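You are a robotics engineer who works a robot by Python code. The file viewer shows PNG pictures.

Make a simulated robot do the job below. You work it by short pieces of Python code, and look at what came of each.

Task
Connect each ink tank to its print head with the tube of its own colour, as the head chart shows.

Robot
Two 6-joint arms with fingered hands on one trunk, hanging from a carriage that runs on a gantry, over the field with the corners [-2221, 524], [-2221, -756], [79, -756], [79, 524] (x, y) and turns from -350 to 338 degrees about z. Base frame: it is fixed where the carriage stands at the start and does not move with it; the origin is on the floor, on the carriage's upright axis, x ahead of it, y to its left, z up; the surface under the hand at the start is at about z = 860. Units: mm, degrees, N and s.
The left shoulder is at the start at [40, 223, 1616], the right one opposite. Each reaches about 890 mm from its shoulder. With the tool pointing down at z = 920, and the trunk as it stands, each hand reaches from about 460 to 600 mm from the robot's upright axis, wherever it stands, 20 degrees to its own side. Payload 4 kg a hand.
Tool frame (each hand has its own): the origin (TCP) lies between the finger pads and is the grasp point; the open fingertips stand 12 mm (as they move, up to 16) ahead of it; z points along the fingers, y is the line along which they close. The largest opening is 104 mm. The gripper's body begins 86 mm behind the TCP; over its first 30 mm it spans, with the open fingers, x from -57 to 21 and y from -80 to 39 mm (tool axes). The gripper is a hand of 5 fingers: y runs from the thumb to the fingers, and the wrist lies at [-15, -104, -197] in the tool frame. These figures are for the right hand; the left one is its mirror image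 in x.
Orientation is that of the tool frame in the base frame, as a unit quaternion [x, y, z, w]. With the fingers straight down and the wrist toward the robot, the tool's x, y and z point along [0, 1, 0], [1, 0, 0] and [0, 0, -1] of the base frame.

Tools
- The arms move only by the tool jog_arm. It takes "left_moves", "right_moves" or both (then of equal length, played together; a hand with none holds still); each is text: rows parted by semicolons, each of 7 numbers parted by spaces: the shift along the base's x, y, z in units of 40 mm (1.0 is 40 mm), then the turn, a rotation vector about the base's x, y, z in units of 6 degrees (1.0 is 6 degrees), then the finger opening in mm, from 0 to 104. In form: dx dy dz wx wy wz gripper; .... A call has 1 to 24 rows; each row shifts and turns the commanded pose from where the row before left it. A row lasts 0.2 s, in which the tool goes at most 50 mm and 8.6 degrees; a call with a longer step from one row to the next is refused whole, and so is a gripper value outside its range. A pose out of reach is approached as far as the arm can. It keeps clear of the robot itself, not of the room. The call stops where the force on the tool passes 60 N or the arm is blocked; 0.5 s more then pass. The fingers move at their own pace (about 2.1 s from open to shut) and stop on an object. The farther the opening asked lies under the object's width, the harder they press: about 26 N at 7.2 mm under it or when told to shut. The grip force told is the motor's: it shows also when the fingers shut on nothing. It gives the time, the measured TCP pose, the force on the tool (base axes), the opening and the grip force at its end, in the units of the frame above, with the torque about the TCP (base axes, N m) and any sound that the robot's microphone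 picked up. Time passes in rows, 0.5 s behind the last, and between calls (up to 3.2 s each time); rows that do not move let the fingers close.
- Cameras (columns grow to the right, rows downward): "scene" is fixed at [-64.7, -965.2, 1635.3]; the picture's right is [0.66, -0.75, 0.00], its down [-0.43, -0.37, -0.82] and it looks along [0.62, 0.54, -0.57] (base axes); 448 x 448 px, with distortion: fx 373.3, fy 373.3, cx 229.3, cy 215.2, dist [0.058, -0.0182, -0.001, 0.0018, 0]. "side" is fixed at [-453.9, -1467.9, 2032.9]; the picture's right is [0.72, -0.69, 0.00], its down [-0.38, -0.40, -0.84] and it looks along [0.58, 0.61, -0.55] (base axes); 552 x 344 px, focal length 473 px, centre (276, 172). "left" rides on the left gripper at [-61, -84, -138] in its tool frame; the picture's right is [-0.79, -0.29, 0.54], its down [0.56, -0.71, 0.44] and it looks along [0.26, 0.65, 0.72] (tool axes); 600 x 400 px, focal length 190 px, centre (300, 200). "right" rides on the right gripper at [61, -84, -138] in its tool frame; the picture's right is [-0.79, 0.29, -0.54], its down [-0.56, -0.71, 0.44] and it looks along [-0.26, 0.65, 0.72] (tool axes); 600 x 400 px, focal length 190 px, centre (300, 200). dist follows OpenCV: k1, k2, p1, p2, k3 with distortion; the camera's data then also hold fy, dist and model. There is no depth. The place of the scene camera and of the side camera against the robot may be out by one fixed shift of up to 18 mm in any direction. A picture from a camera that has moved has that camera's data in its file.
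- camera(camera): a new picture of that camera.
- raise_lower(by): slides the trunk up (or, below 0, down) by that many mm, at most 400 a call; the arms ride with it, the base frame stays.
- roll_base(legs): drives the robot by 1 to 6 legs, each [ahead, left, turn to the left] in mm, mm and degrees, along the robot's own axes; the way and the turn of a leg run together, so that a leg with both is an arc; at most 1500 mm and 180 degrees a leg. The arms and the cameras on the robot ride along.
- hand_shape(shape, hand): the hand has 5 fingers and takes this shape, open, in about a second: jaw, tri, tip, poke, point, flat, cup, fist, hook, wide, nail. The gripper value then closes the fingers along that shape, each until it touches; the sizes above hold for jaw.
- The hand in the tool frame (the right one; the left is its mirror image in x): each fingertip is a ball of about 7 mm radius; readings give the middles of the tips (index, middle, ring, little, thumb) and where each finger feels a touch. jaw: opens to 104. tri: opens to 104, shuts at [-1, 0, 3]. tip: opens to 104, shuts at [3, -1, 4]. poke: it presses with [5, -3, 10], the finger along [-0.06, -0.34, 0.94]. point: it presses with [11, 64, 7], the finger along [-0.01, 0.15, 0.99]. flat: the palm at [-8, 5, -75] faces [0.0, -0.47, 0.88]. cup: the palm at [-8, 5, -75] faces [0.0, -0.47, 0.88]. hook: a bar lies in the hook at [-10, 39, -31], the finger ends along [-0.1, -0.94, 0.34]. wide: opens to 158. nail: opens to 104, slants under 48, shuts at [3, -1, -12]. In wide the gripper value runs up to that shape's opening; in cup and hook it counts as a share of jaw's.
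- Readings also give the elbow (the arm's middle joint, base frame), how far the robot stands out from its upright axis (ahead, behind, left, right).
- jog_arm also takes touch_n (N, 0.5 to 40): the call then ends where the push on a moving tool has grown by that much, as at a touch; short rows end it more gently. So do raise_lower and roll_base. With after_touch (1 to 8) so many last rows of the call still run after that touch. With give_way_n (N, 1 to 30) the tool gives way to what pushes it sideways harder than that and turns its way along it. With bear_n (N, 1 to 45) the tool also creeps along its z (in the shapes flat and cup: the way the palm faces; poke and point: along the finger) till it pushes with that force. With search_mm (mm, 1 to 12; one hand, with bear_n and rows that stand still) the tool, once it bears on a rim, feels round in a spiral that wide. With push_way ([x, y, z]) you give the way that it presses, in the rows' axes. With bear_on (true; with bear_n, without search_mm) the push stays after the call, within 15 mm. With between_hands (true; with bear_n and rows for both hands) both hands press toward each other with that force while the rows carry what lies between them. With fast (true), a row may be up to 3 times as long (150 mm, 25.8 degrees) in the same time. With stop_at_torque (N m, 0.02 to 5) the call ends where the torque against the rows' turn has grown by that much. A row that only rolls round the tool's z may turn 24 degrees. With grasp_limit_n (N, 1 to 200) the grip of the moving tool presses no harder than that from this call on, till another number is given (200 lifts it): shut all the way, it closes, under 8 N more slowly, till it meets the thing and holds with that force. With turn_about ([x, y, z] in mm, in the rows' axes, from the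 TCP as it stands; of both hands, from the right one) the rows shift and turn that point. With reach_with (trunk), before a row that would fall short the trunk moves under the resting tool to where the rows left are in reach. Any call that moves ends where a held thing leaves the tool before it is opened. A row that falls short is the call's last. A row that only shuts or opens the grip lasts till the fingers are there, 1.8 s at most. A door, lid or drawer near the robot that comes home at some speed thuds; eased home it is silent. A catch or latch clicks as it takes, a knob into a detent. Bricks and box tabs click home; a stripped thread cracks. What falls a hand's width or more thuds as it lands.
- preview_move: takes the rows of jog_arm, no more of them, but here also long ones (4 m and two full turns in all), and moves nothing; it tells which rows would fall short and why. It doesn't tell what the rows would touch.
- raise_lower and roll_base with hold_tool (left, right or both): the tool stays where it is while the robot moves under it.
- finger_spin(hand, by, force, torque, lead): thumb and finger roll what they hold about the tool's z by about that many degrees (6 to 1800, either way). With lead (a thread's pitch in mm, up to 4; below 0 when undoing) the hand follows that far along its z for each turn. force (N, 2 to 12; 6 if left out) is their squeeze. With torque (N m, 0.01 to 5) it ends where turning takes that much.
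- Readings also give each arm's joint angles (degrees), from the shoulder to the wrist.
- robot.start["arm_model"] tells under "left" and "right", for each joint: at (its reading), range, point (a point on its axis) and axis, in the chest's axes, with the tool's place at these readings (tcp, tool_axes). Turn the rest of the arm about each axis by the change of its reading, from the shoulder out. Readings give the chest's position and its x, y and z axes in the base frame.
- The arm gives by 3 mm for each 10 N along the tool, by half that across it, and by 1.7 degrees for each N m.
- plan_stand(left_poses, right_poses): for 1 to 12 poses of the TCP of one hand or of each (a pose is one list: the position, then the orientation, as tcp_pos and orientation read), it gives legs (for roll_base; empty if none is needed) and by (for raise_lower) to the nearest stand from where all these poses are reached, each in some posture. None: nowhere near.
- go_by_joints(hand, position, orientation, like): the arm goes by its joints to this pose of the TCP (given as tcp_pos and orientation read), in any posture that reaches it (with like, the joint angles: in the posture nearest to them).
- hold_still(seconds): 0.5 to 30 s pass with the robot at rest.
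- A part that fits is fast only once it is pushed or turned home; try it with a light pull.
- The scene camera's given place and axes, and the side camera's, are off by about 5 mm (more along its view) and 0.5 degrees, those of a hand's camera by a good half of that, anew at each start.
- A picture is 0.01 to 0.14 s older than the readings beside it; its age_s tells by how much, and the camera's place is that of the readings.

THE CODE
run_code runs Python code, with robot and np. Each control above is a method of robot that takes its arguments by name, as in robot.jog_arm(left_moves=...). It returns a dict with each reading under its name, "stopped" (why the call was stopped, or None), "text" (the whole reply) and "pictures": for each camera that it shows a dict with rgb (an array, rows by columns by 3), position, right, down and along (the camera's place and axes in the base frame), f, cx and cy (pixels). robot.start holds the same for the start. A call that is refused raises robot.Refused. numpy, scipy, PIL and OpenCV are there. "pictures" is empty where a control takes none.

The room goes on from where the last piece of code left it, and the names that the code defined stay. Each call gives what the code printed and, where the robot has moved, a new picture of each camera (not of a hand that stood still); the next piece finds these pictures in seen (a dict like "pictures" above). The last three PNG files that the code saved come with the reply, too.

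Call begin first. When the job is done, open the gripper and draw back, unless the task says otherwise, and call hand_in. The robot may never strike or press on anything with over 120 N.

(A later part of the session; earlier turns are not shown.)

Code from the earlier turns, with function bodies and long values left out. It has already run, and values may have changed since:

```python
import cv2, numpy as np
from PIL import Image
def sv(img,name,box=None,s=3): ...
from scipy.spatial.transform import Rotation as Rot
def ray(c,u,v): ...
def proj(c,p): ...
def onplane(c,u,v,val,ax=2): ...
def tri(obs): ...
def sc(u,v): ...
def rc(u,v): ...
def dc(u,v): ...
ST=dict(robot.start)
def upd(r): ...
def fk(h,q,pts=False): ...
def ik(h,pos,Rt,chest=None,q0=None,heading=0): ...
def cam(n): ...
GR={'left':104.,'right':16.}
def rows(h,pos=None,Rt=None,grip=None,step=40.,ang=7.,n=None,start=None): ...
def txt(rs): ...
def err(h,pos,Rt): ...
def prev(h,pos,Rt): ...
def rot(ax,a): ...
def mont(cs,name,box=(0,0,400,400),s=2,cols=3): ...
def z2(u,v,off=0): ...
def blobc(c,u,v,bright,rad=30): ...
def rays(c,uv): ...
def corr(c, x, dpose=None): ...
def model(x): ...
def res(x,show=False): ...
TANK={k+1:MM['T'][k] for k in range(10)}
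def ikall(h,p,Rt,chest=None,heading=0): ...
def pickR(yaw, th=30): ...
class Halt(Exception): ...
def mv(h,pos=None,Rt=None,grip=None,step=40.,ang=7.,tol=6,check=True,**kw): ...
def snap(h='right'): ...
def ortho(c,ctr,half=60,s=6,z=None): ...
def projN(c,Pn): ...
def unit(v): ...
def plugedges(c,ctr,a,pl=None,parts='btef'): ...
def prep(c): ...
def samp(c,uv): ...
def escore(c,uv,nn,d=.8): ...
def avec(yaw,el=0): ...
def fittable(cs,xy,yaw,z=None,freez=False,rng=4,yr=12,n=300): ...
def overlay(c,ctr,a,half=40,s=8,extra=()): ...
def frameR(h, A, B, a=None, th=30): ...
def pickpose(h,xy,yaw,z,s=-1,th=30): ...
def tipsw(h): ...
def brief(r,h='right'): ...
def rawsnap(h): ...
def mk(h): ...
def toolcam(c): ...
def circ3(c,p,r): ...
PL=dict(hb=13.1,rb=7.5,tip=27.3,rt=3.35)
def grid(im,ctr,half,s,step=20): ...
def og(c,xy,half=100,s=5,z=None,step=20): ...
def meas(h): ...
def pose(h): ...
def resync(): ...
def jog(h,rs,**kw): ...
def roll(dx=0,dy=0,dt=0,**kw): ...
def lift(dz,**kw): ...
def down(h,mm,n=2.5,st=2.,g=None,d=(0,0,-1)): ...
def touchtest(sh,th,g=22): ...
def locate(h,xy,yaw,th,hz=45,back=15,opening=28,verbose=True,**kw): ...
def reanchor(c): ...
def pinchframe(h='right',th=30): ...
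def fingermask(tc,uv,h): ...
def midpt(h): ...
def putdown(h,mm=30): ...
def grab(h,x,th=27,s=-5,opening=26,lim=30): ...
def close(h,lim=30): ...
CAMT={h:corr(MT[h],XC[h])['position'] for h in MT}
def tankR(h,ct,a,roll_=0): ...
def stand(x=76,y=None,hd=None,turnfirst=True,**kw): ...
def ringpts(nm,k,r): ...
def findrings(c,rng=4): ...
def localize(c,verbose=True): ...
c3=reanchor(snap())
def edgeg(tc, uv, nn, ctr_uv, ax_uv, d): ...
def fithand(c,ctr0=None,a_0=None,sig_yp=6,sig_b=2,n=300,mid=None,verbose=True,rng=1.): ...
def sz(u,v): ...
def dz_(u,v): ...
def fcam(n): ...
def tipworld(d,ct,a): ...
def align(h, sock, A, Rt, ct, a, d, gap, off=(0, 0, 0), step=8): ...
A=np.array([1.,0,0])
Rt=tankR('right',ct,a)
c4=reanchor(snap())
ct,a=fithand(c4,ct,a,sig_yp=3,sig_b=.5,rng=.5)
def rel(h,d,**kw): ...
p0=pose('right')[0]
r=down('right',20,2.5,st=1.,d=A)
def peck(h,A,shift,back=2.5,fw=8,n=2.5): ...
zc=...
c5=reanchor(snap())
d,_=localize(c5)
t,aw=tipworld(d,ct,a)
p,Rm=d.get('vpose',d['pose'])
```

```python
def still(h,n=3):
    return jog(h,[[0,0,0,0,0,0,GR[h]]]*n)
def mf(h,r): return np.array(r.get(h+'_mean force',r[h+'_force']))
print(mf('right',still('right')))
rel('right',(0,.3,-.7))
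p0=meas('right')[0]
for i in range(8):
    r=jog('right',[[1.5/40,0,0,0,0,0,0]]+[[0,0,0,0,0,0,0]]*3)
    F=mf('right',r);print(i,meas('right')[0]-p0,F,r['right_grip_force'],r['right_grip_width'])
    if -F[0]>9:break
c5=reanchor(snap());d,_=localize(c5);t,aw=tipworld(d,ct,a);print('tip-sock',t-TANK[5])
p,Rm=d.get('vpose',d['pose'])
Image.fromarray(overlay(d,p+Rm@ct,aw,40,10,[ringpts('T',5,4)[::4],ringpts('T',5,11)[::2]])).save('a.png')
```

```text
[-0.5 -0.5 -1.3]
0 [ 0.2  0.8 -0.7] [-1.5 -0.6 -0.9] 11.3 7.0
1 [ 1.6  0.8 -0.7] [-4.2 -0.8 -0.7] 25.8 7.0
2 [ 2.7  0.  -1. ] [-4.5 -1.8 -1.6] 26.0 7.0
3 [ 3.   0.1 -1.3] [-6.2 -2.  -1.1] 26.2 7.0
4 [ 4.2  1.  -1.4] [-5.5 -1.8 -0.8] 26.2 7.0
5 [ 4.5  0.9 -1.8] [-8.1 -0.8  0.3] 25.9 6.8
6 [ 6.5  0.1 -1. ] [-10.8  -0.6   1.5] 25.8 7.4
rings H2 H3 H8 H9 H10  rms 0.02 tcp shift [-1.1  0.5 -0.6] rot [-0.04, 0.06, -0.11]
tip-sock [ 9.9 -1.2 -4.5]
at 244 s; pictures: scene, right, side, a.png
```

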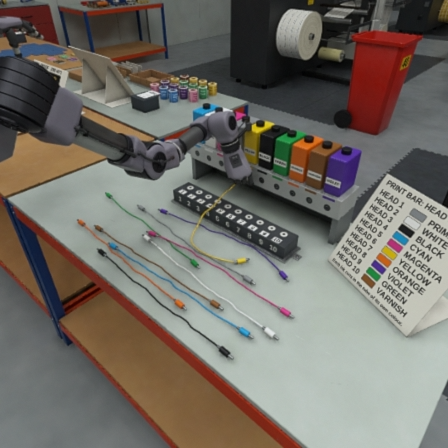

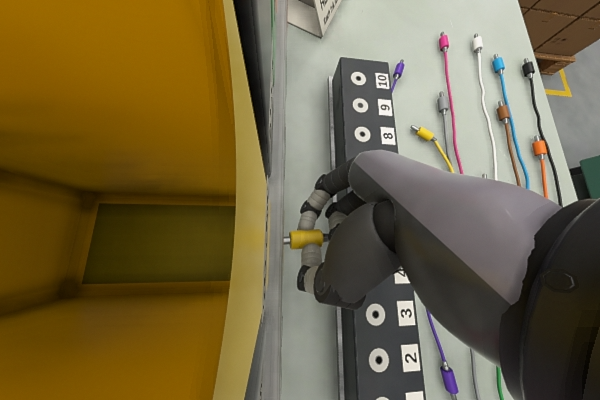

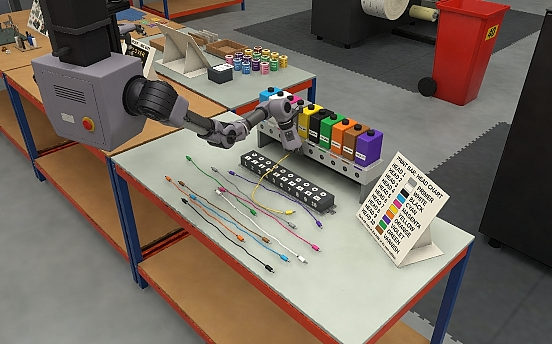

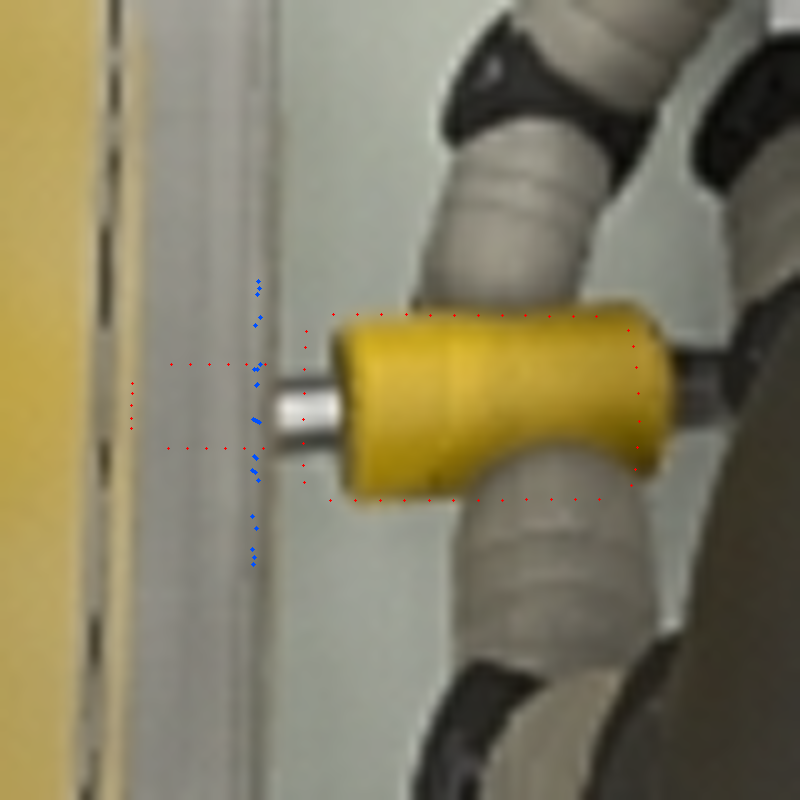

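```python
for i in range(3):
    r=jog('right',[[-1.5/40,0,0,0,0,0,0]]+[[0,0,0,0,0,0,0]]*3)
    F=mf('right',r);print(i,meas('right')[0]-p0,F,r['right_grip_force'],r['right_grip_width'])
    if -F[0]<2:break
ca=reanchor(snap())
r=jog('right',[[0,0,0,0,0,0,0]]*4,grasp_limit_n=3);brief(r);cb=reanchor(snap())
ims=[]
for c in(ca,cb):
    d,_=localize(c);t,aw=tipworld(d,ct,a);print('tip-sock',t-TANK[5]);p,Rm=d.get('vpose',d['pose'])
    ims.append(overlay(d,p+Rm@ct,aw,40,8,[ringpts('T',5,4)[::4]]))
Image.fromarray(np.hstack(ims)).save('a.png')
```

```text
0 [ 6.5  0.1 -1. ] [-9.  -0.8  1.4] 26.0 7.4
1 [ 6.   0.2 -0.6] [-5.6 -1.3 -0.6] 26.5 7.5
2 [ 5.4  0.1 -0.3] [-2.7 -1.5 -0.9] 25.6 7.1
{'tcp_pos': [820.3, -252.2, 977.4], 'force': [-6.1, -0.1, 0.6], 'mean force': [-4.83, -0.63, 0.28], 'torque': [0.02, -0.06, 0.0], 'grip_width': 7.0, 'grip_force': 3.0, 'touch': [[5.2, 3.9, -11.8], None, None, None, [0.0, -9.0, -13.1]]} [[7.6, 9.1, -12.3], [-1.9, -14.4, -12.8]] []
rings H2 H3 H8 H9 H10  rms 0.02 tcp shift [ 1.3  0.9 -0.1] rot [-0.01, -0.11, 0.0]
tip-sock [ 9.  -1.  -3.5]
rings H2 H3 H8 H9 H10  rms 0.02 tcp shift [ 0.3  1.1 -0.1] rot [0.01, -0.03, 0.05]
tip-sock [ 8.3 -0.6 -3.3]
at 248 s; pictures: scene, side, a.png
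```

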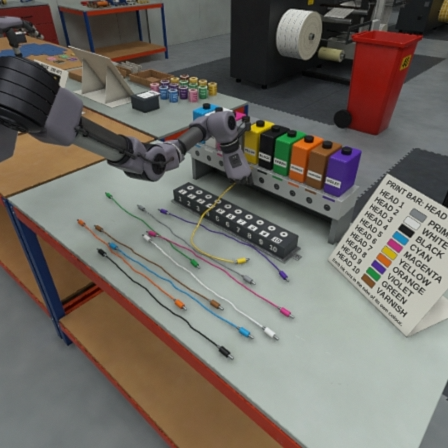

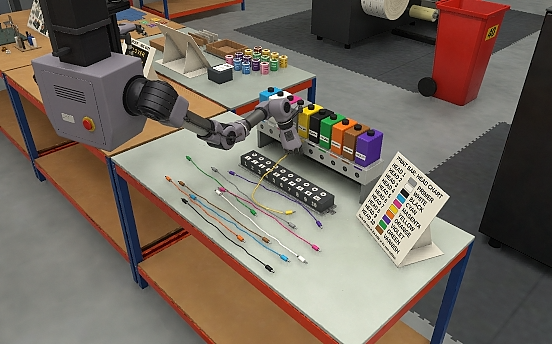

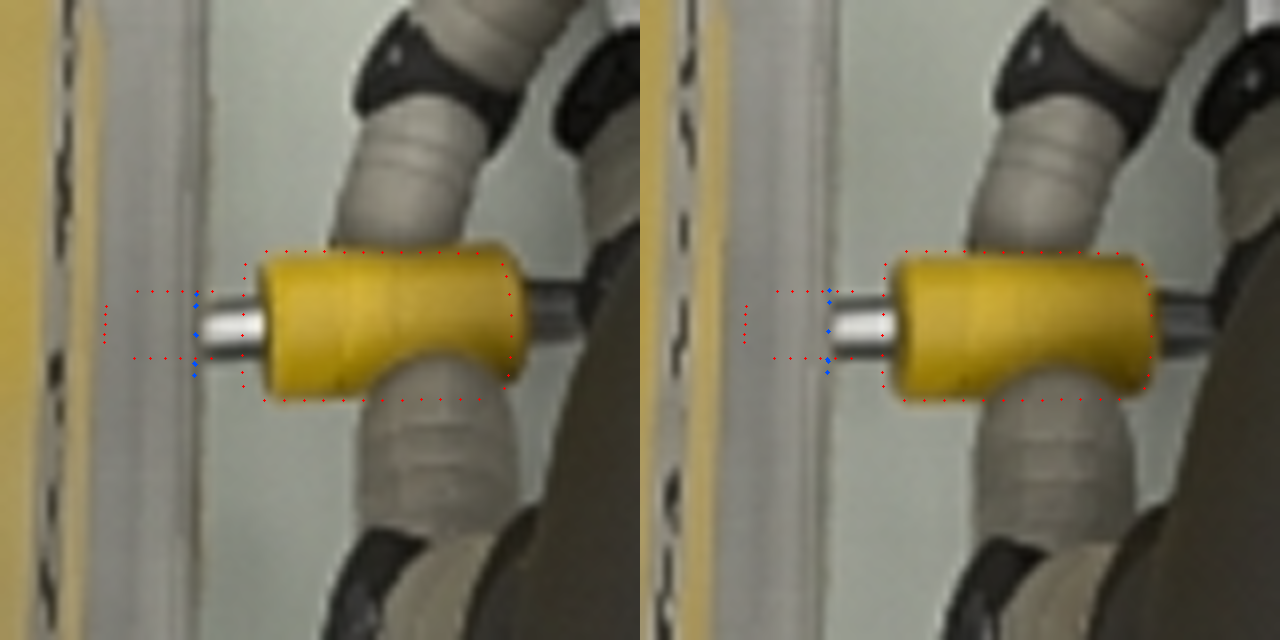

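```python
def pivot(h,ptool,Rt,step=2.5,dp=(0,0,0),**kw):
    p,Rm=pose(h);w=p+Rm@ptool;rv=Rot.from_matrix(Rt@Rm.T).as_rotvec();n=max(1,int(np.ceil(np.degrees(np.linalg.norm(rv))/step)))
    rs=[];last=p
    for i in range(1,n+1):
        Ri=Rot.from_rotvec(rv*i/n).as_matrix()@Rm;pi=w+np.array(dp)*i/n-Ri@ptool
        rs.append([*((pi-last)/40),*(np.degrees(rv)/n/6),GR[h]]);last=pi
    return jog(h,rs,**kw)
r=rel('right',(-1.2,0,0));print(mf('right',still('right')))
ft=np.array(ST['right_fingertips']);pm=(ft[0]+ft[4])/2;yq=unit(ft[0]-ft[4])
p,Rm=pose('right')
Rn=Rm@Rot.from_rotvec(yq*np.radians(24)).as_matrix()
print('new a in tool',Rn.T@A,'cam',p+Rm@pm+Rn@(CAMT['right']-pm),ik('right',p,Rn))
```

```text
[-4.  -0.3  0.7]
new a in tool [ 0.6 -0.2  0.8] cam [ 775.8 -254.1 1145.6] (array([ 27.6,   5. ,   0. ,  66.5, -22.7, -72.6, 153.9]), np.float64(4.537101300824349e-13))
at 249 s; pictures: scene, side
```

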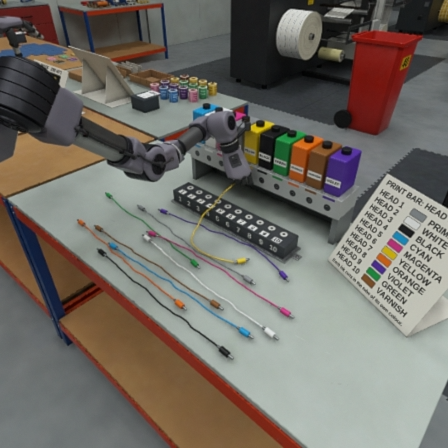

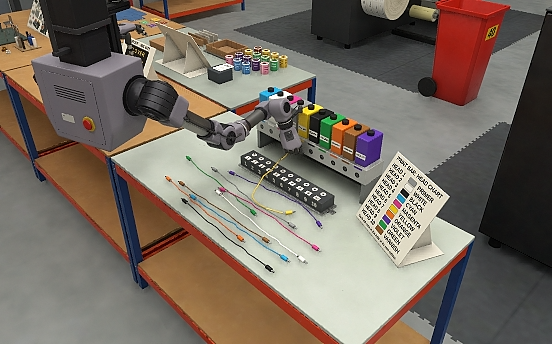

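```python
Rn=Rm@Rot.from_rotvec(yq*np.radians(16)).as_matrix()
r=pivot('right',pm,Rn,step=2,dp=(-.5,0,0));r=still('right');brief(r)
c6=reanchor(snap());d,_=localize(c6);p,Rm=d.get('vpose',d['pose'])
def sockover(d,sock,A,depth,nm,k,half=40,s=10):
    return overlay(d,sock+A*(depth-PL['tip']),A,half,s,[ringpts(nm,k,4)[::4],ringpts(nm,k,11)[::2]])
Image.fromarray(sockover(d,TANK[5],A,7.3,'T',5)).save('a.png')
print('pinch rel socket',p+Rm@pm-TANK[5])
```

```text
{'tcp_pos': [821.8, -252.3, 979.3], 'force': [-3.0, 1.6, -0.8], 'mean force': [-2.65, 0.47, -0.25], 'torque': [0.02, 0.07, 0.03], 'grip_width': 7.2, 'grip_force': 3.2, 'touch': [[5.3, 4.7, -12.1], None, None, None, [-0.3, -9.0, -11.8]]} [[6.5, 8.9, -11.2], [-1.9, -14.4, -12.8]] []
rings H2 H3 H8 H9 H10 T4 T5 T6 T7  rms 0.09 tcp shift [2.  1.4 0. ] rot [-0.11, 0.03, 0.03]
pinch rel socket [-20.1   0.2  -2.1]
at 252 s; pictures: scene, right, side, a.png
```

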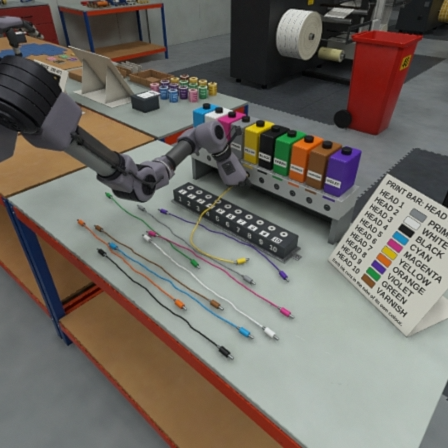

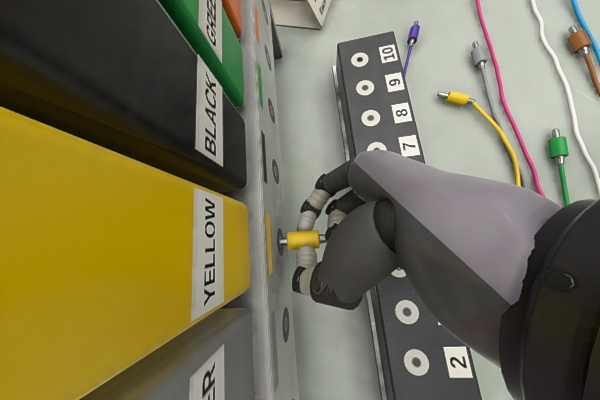

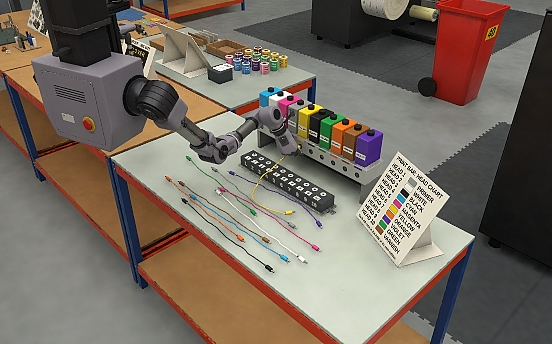

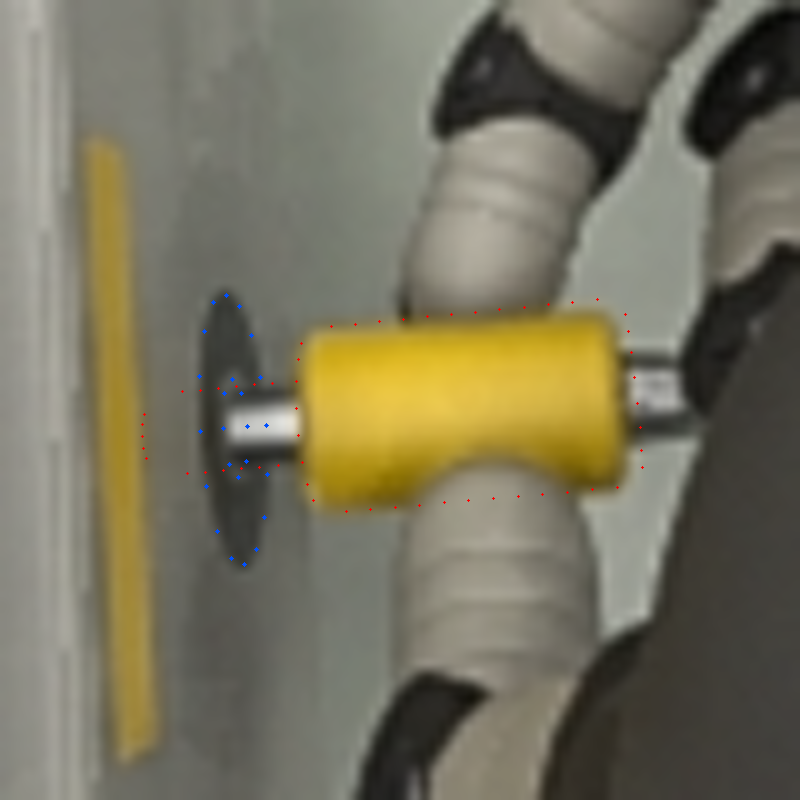

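```python
rel('right',(0,0,2));r=still('right');brief(r)
r=jog('right',[[0,0,0,0,0,0,0]]*4,grasp_limit_n=40);brief(r)
p0=meas('right')[0]
for i in range(12):
    r=jog('right',[[1.5/40,0,0,0,0,0,0]]+[[0,0,0,0,0,0,0]]*3)
    F=mf('right',r);print(i,meas('right')[0]-p0,F,r['right_grip_force'],r['right_grip_width'])
    if -F[0]>18 or 'heard' in r['text']:break
c6=reanchor(snap());d,_=localize(c6);p,Rm=d.get('vpose',d['pose'])
Image.fromarray(sockover(d,TANK[5],A,7.3,'T',5)).save('a.png')
print('pinch rel socket',p+Rm@pm-TANK[5])
```

```text
{'tcp_pos': [823.6, -252.3, 979.6], 'force': [-3.5, -0.4, -2.0], 'mean force': [-2.51, -0.1, -1.88], 'torque': [0.03, 0.0, -0.01], 'grip_width': 6.9, 'grip_force': 3.4, 'touch': [[4.1, 5.4, -11.9], None, None, None, [-0.5, -8.9, -11.9]]} [[6.5, 8.9, -11.2], [-1.9, -14.4, -12.8]] []
{'tcp_pos': [824.1, -253.0, 980.2], 'force': [-1.3, -1.0, -3.0], 'mean force': [-1.85, -0.5, -2.83], 'torque': [0.08, 0.01, -0.04], 'grip_width': 5.4, 'grip_force': 25.6, 'touch': [[6.8, 5.6, -8.9], None, None, None, [-0.7, -7.7, -10.2]]} [[6.5, 8.9, -11.2], [-2.9, -11.7, -12.7]] []
0 [ 0.3 -0.1 -0.3] [-3.7 -1.6 -2.9] 25.8 5.3
1 [ 0.4 -0.1 -0.5] [-4.1 -1.7 -2.3] 25.6 5.3
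2 [-0.8 -0.5 -1.3] [-6.4 -1.4 -2.1] 26.5 5.1
3 [-0.3 -0.6 -1.6] [-8.8 -1.3 -1.1] 25.7 5.6
4 [ 2.6 -0.3 -2.5] [-11.6  -0.7  -0.5] 25.2 6.0
5 [ 2.9 -0.4 -2.7] [-12.6  -0.2  -0.1] 26.1 6.5
6 [ 2.8 -1.5 -2.6] [-16.1  -0.9   1.5] 25.6 7.2
7 [ 3.  -1.5 -2.6] [-17.2  -0.9   0.3] 26.0 7.2
8 [ 3.4 -0.9 -3.1] [-19.6  -0.5   1.6] 26.1 7.5
rings H2 H3 H8 H9 H10  rms 0.03 tcp shift [-1.9  1.8 -0.4] rot [-0.06, 0.12, -0.12]
pinch rel socket [-15.9  -0.9  -3.6]
at 262 s; pictures: scene, right, side, a.png
```

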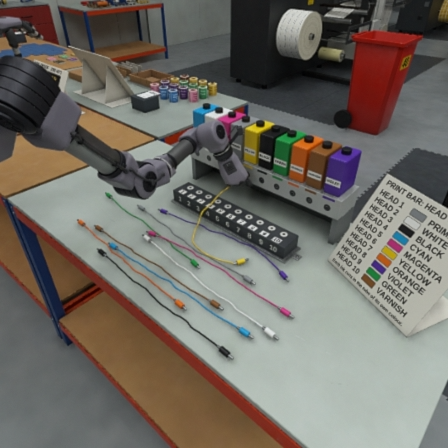

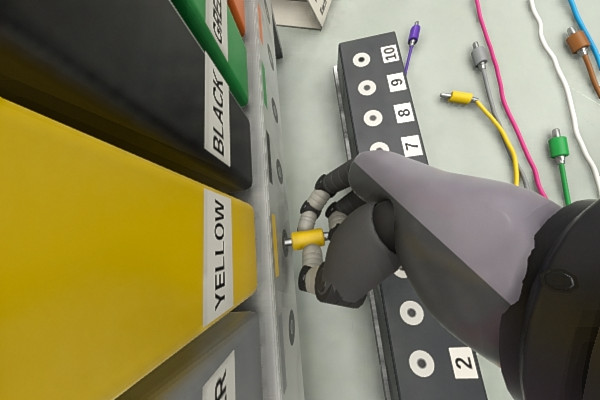

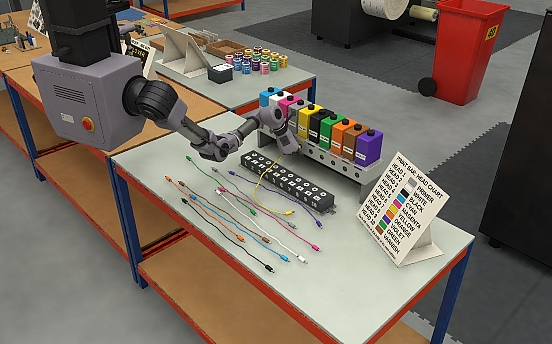

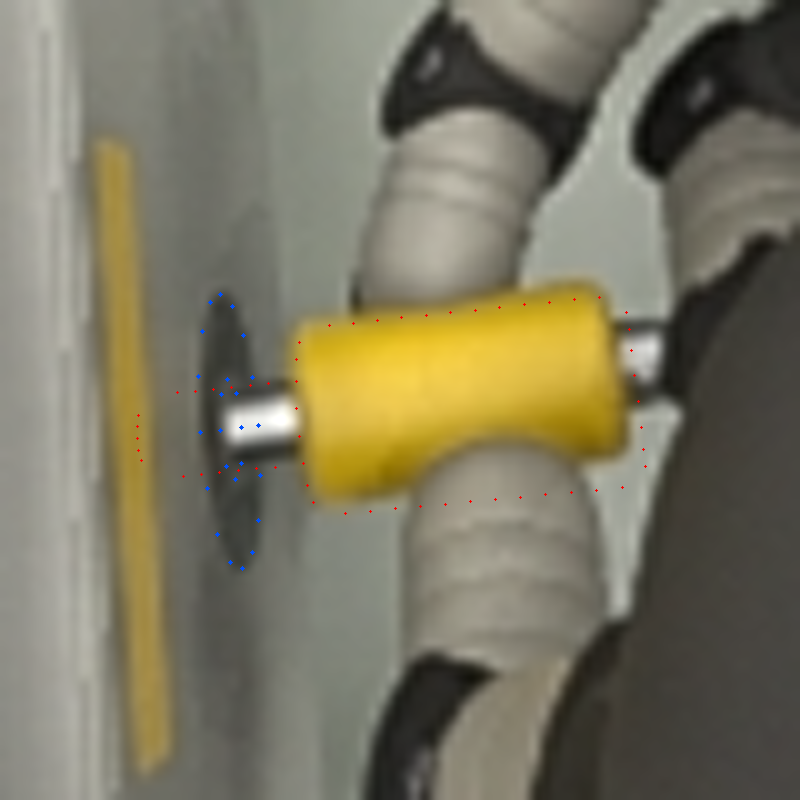

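```python
for i in range(12):
    r=jog('right',[[-2/40,0,0,0,0,0,0]]+[[0,0,0,0,0,0,0]]*2)
    F=mf('right',r)
    if -F[0]<4:break
print(i,F)
r=jog('right',[[0,0,0,0,0,0,0]]*4,grasp_limit_n=4);brief(r)
def vis(h='right'):
    c=reanchor(snap(h));d,_=localize(c,False);p,Rm=d.get('vpose',d['pose']);ft=np.array(ST[h+'_fingertips'])
    return d,p+Rm@((ft[0]+ft[4])/2)
ims=[]
for dz in(0,1.5,1.5,1.5,1.5,-3,-3):
    rel('right',(0,0,dz));r=still('right');d,w=vis()
    print(dz,'F',mf('right',r),'pinch',w-TANK[5],r['right_grip_force']);ims.append(sockover(d,TANK[5],A,7.3,'T',5,26,8))
    if abs(mf('right',r)[2])>6:break
while len(ims)<8:ims.append(ims[0]*0)
Image.fromarray(np.vstack([np.hstack(ims[:4]),np.hstack(ims[4:])])).save('a.png')
```

```text
4 [-1.9 -2.  -3.7]
{'tcp_pos': [824.9, -251.3, 981.2], 'force': [-5.6, -0.5, -0.6], 'mean force': [-4.0, -0.53, -1.97], 'torque': [0.02, -0.01, 0.02], 'grip_width': 5.9, 'grip_force': 4.5, 'touch': [[5.4, 3.4, -11.5], None, None, None, [-1.2, -9.2, -12.5]]} [[6.7, 8.9, -11.1], [-2.5, -14.0, -12.7]] []
0 F [-5.1  0.1 -1.4] pinch [-18.5   1.1  -2. ] 4.2
1.5 F [-4.3  0.3 -2. ] pinch [-18.5   0.9  -1.1] 4.3
1.5 F [-3.  -0.2 -2.8] pinch [-18.7   1.   -0.2] 3.7
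1.5 F [-3.3 -0.  -4.5] pinch [-18.6   0.7   0.5] 4.4
1.5 F [-4.1 -0.5 -5.3] pinch [-18.5   0.7   1.5] 3.7
-3 F [-5.5 -0.3 -1.9] pinch [-18.1   0.6   0.7] 4.1
-3 F [-4.4 -0.2  0.3] pinch [-18.1   0.9  -1.2] 4.0
at 275 s; pictures: scene, right, side, a.png
```

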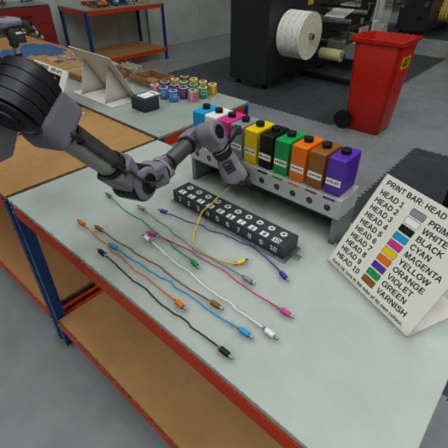

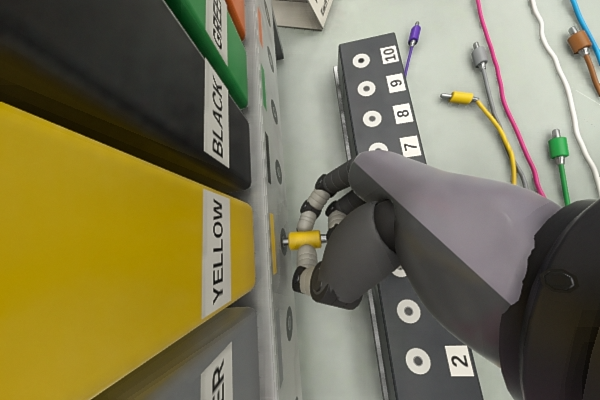

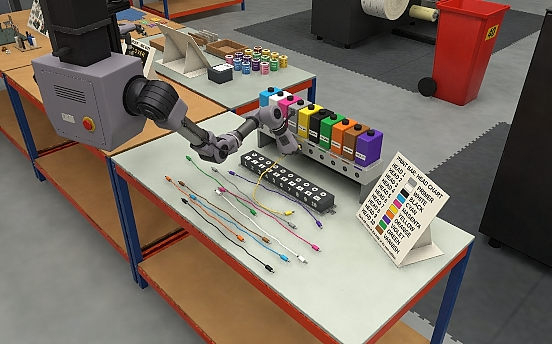

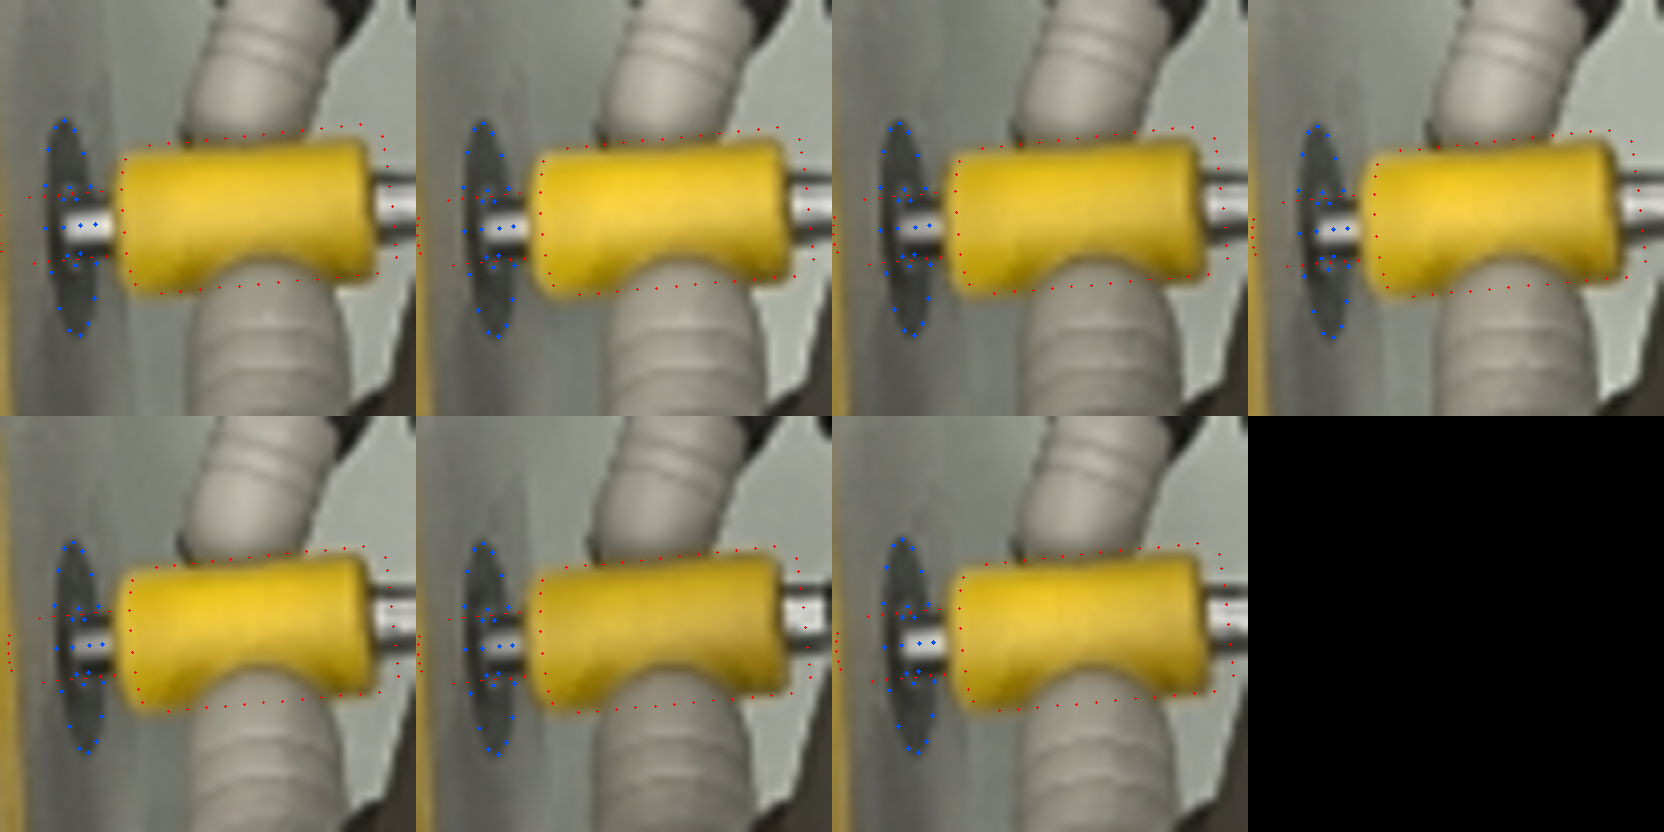

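```python
ims=[]
for i in range(7):
    r=jog('right',[[-1.5/40,0,0,0,0,0,0]]+[[0,0,0,0,0,0,0]]*3);d,w=vis();F=mf('right',r)
    print(i,'F',F,'pinch',w-TANK[5],r['right_grip_force']);ims.append(sockover(d,TANK[5],A,8.6,'T',5,26,8))
    if F[0]>3 or (w-TANK[5])[0]<-21.5:break
while len(ims)<8:ims.append(ims[0]*0)
Image.fromarray(np.vstack([np.hstack(ims[:4]),np.hstack(ims[4:])])).save('a.png')
```

```text
0 F [-1.9  0.  -0.2] pinch [-18.3   0.7  -1.1] 3.1
1 F [ 1.3 -0.5  0.3] pinch [-18.5   0.9  -0.8] 2.8
2 F [ 2.2 -0.2  0.2] pinch [-18.2   1.   -0.6] 3.7
3 F [ 4.8 -0.3 -0.4] pinch [-19.1   1.1  -0.2] 4.4
at 280 s; pictures: scene, right, side, a.png
```

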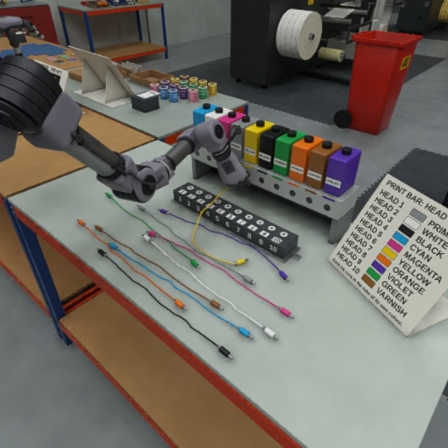

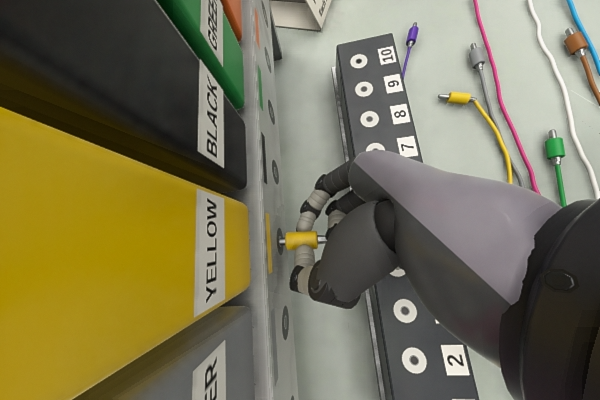

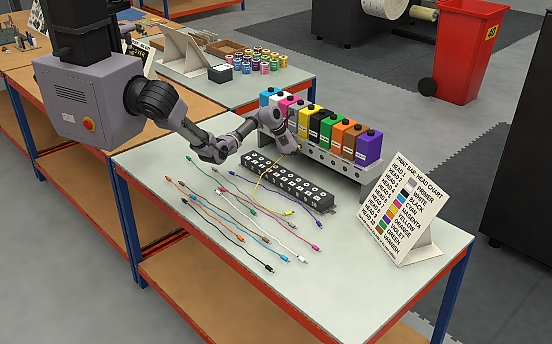

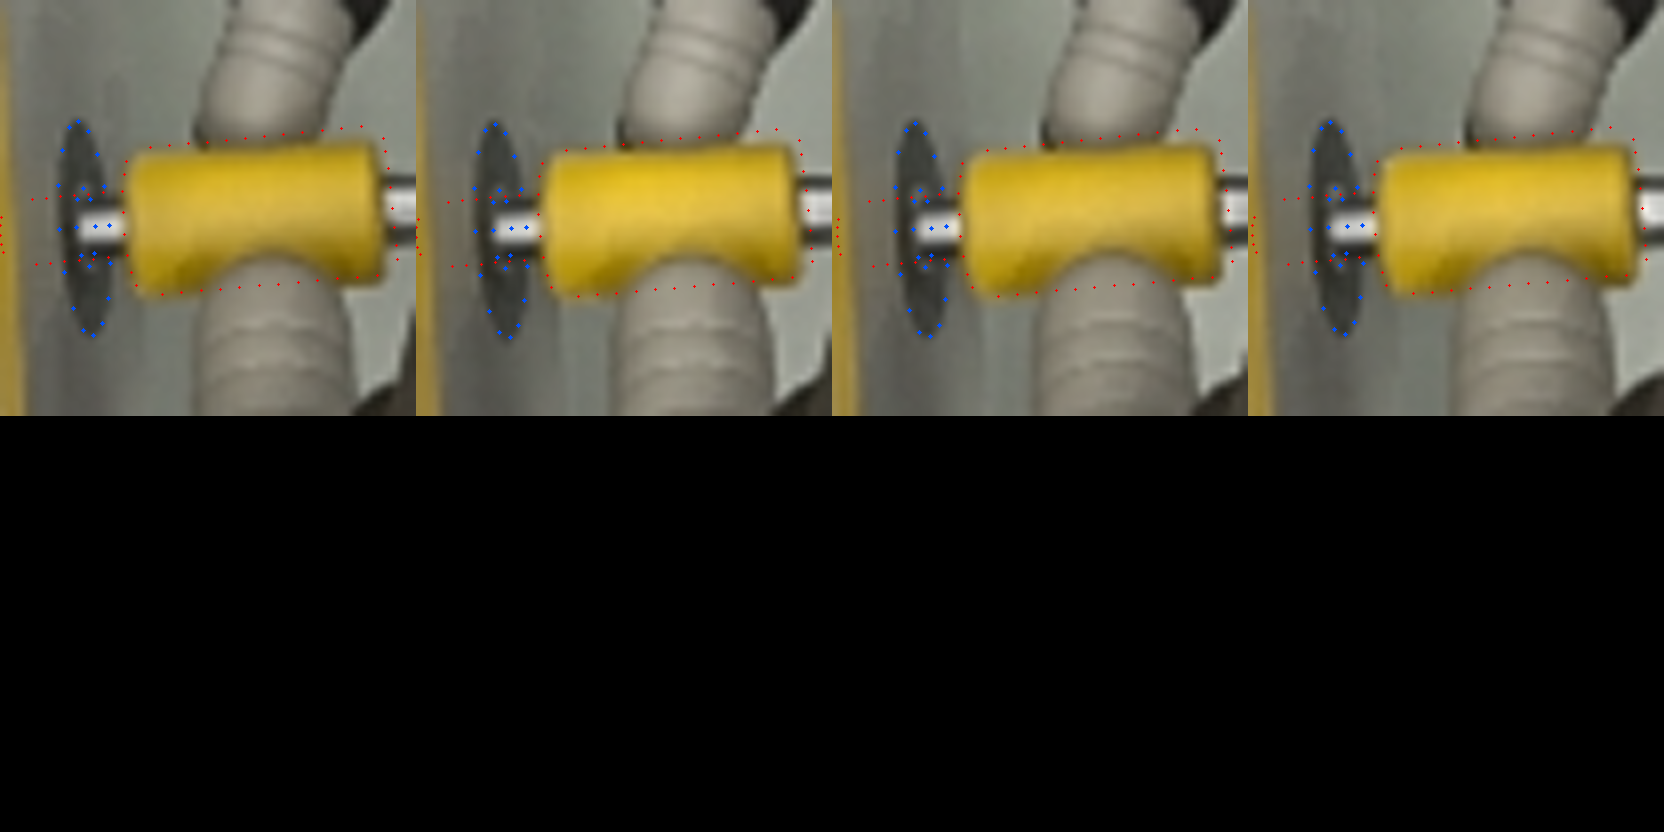

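```python
rel('right',(3.5,-.5,0));r=jog('right',[[0,0,0,0,0,0,0]]*4,grasp_limit_n=20);F=mf('right',r);brief(r)
ims=[]
for i in range(16):
    lat=np.clip(.6*(F-(F@A)*A),-1.2,1.2)
    r=jog('right',[[*((1.5*A+lat)/40),0,0,0,0]]+[[0,0,0,0,0,0,0]]*3);F=mf('right',r);d,w=vis()
    print(i,'F',F,'pinch',w-TANK[5],r['right_grip_force']);ims.append(sockover(d,TANK[5],A,8.6,'T',5,26,8))
    if -F[0]>24 or 'heard' in r['text'] or r['stopped']:break
ims=ims[-8:]
while len(ims)<8:ims.append(ims[0]*0)
Image.fromarray(np.vstack([np.hstack(ims[:4]),np.hstack(ims[4:])])).save('a.png')
```

```text
{'tcp_pos': [823.8, -253.2, 980.5], 'force': [-0.8, 0.6, 0.3], 'mean force': [-0.39, 0.95, 0.12], 'torque': [-0.04, 0.02, 0.03], 'grip_width': 5.6, 'grip_force': 9.4, 'touch': [[4.8, 3.5, -11.3], None, None, None, [1.2, -9.3, -8.7]]} [[6.2, 7.9, -10.9], [-0.5, -14.5, -11.9]] []
0 F [-2.2  0.4  0.2] pinch [-18.4   1.1  -1.4] 8.9
1 F [-4.  -1.4 -0.1] pinch [-18.5   0.5  -1.1] 20.6
2 F [-6.5 -1.5  0.6] pinch [-18.1   0.2  -2. ] 20.1
3 F [-7.8 -0.2  0.8] pinch [-17.7  -0.2  -2.2] 20.4
4 F [-10.    0.6   0.9] pinch [-17.2  -0.1  -1.9] 20.5
5 F [-11.9  -0.5   0.7] pinch [-16.4  -0.1  -2. ] 19.6
6 F [-14.    0.    0.4] pinch [-15.9   0.1  -1.8] 19.9
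7 F [-15.1  -0.    1.3] pinch [-15.6   0.   -1.9] 19.7
8 F [-15.5   0.3  -1.2] pinch [-15.9  -1.   -2.8] 19.7
9 F [-19.2   0.5   0.5] pinch [-14.9  -1.   -3.1] 19.9
10 F [-20.4   0.9   1.5] pinch [-14.2  -1.   -3.2] 20.5
!! heard: snap
11 F [-17.1   0.1   0.1] pinch [-10.7  -0.9  -2.5] 19.7
at 292 s; pictures: scene, right, side, a.png
```

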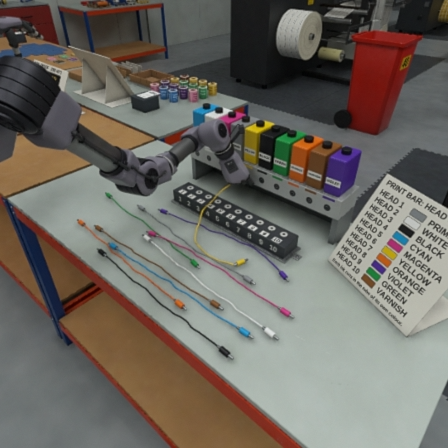

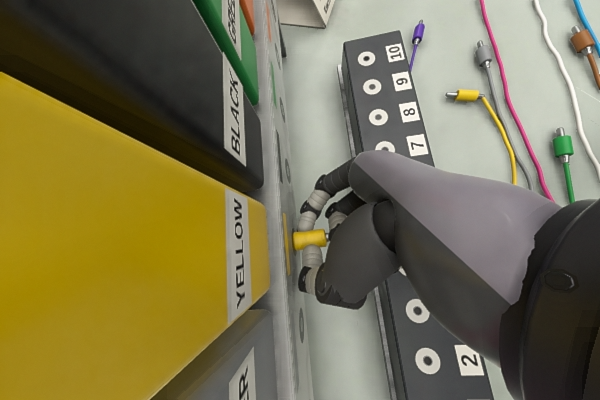

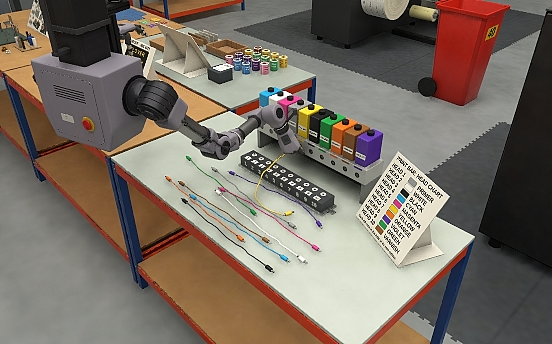

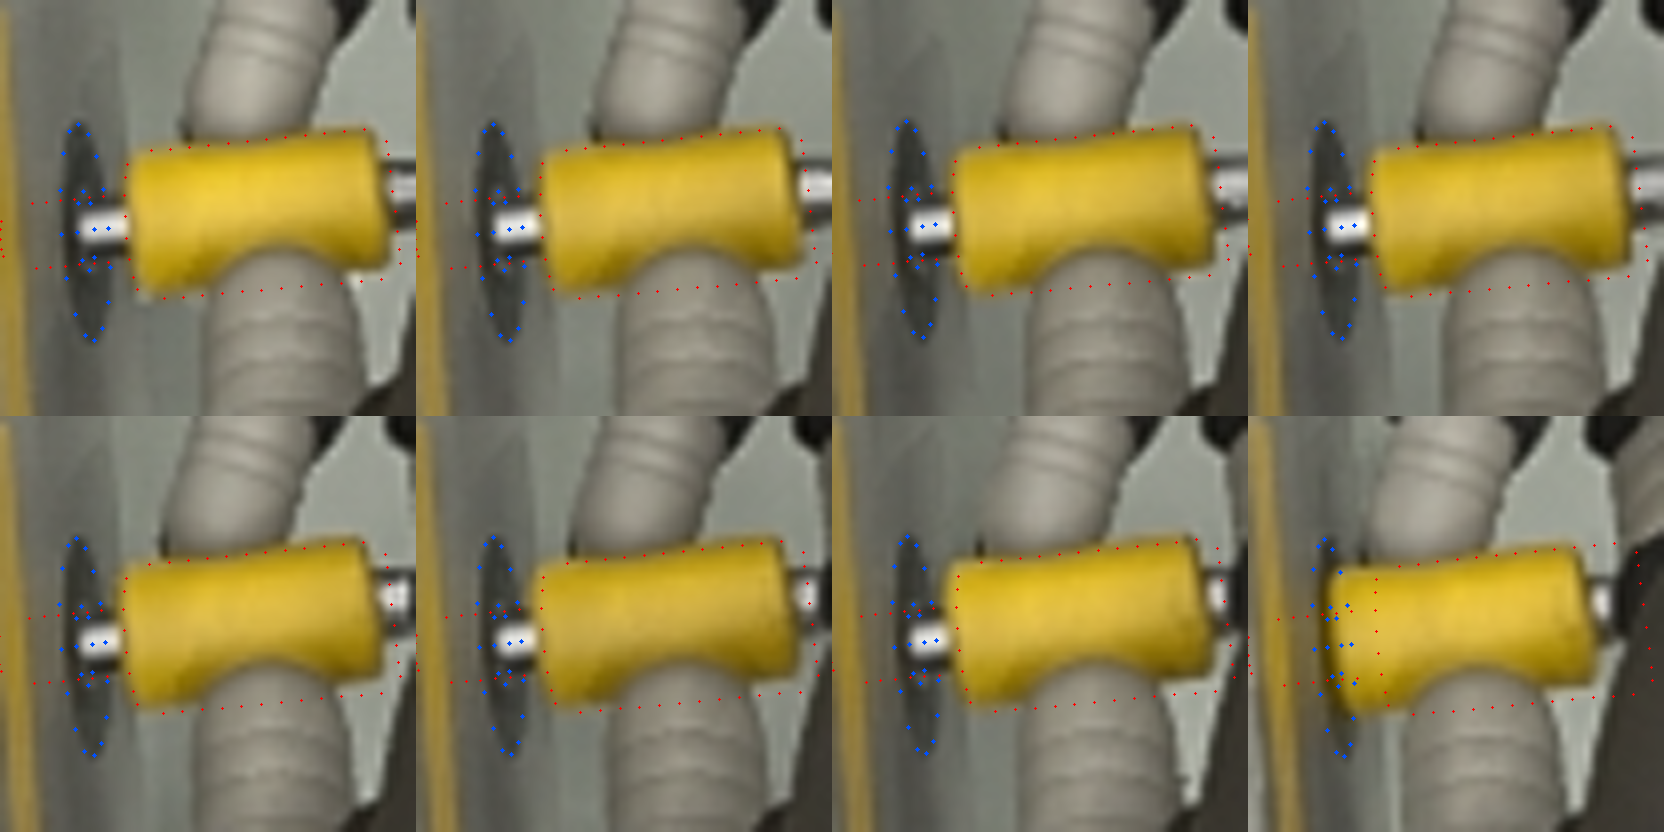

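```python
def unload(h,A,lim=1.5):
    F=mf(h,still(h,2))
    for i in range(12):
        if abs(F@A)<lim+1:break
        r=jog(h,[[*(np.clip(.45*F,-4,4)/40),0,0,0,GR[h]]]+[[0,0,0,0,0,0,GR[h]]]*2);F=mf(h,r)
    return F
def pulltest(h,A,N=4):
    for i in range(6):
        r=jog(h,[[*(-1.5*A/40),0,0,0,GR[h]]]+[[0,0,0,0,0,0,GR[h]]]*2);F=mf(h,r)
        if F@A>N:break
    return F
print(unload('right',A));print('pull',pulltest('right',A));d,w=vis();i1=sockover(d,TANK[5],A,14.2,'T',5,40,7)
print(unload('right',A))
jog('right',[[0,0,0,0,0,0,26]])
p,Rm=pose('right');b_w=Rm@pinchframe('right',40)[3];print(b_w)
r=rel('right',-b_w*25-A*8,step=6);brief(r);d,w=vis();i2=sockover(d,TANK[5],A,14.2,'T',5,40,7)
r=rel('right',(-70,0,60),step=15);d,w=vis();i3=sockover(d,TANK[5],A,14.2,'T',5,40,7)
Image.fromarray(np.hstack([i1,i2,i3])).save('a.png')
sv(cam('scene')['rgb'],'b.png',(130,80,330,300),4)
```

```text
[ 0.1 -0.5 -2.9]
pull [ 5.2  0.3 -3.4]
[1.1 1.1 0.6]
[ 0.   0.4 -0.9]
{'tcp_pos': [821.8, -263.4, 1001.9], 'force': [-0.4, 0.1, -0.5], 'torque': [0.01, -0.06, -0.01], 'grip_width': 26.9, 'grip_force': 0.1} [[7.6, 19.7, -11.7], [0.2, -22.2, -13.2]] []
at 303 s; pictures: scene, right, side, a.png, b.png
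```

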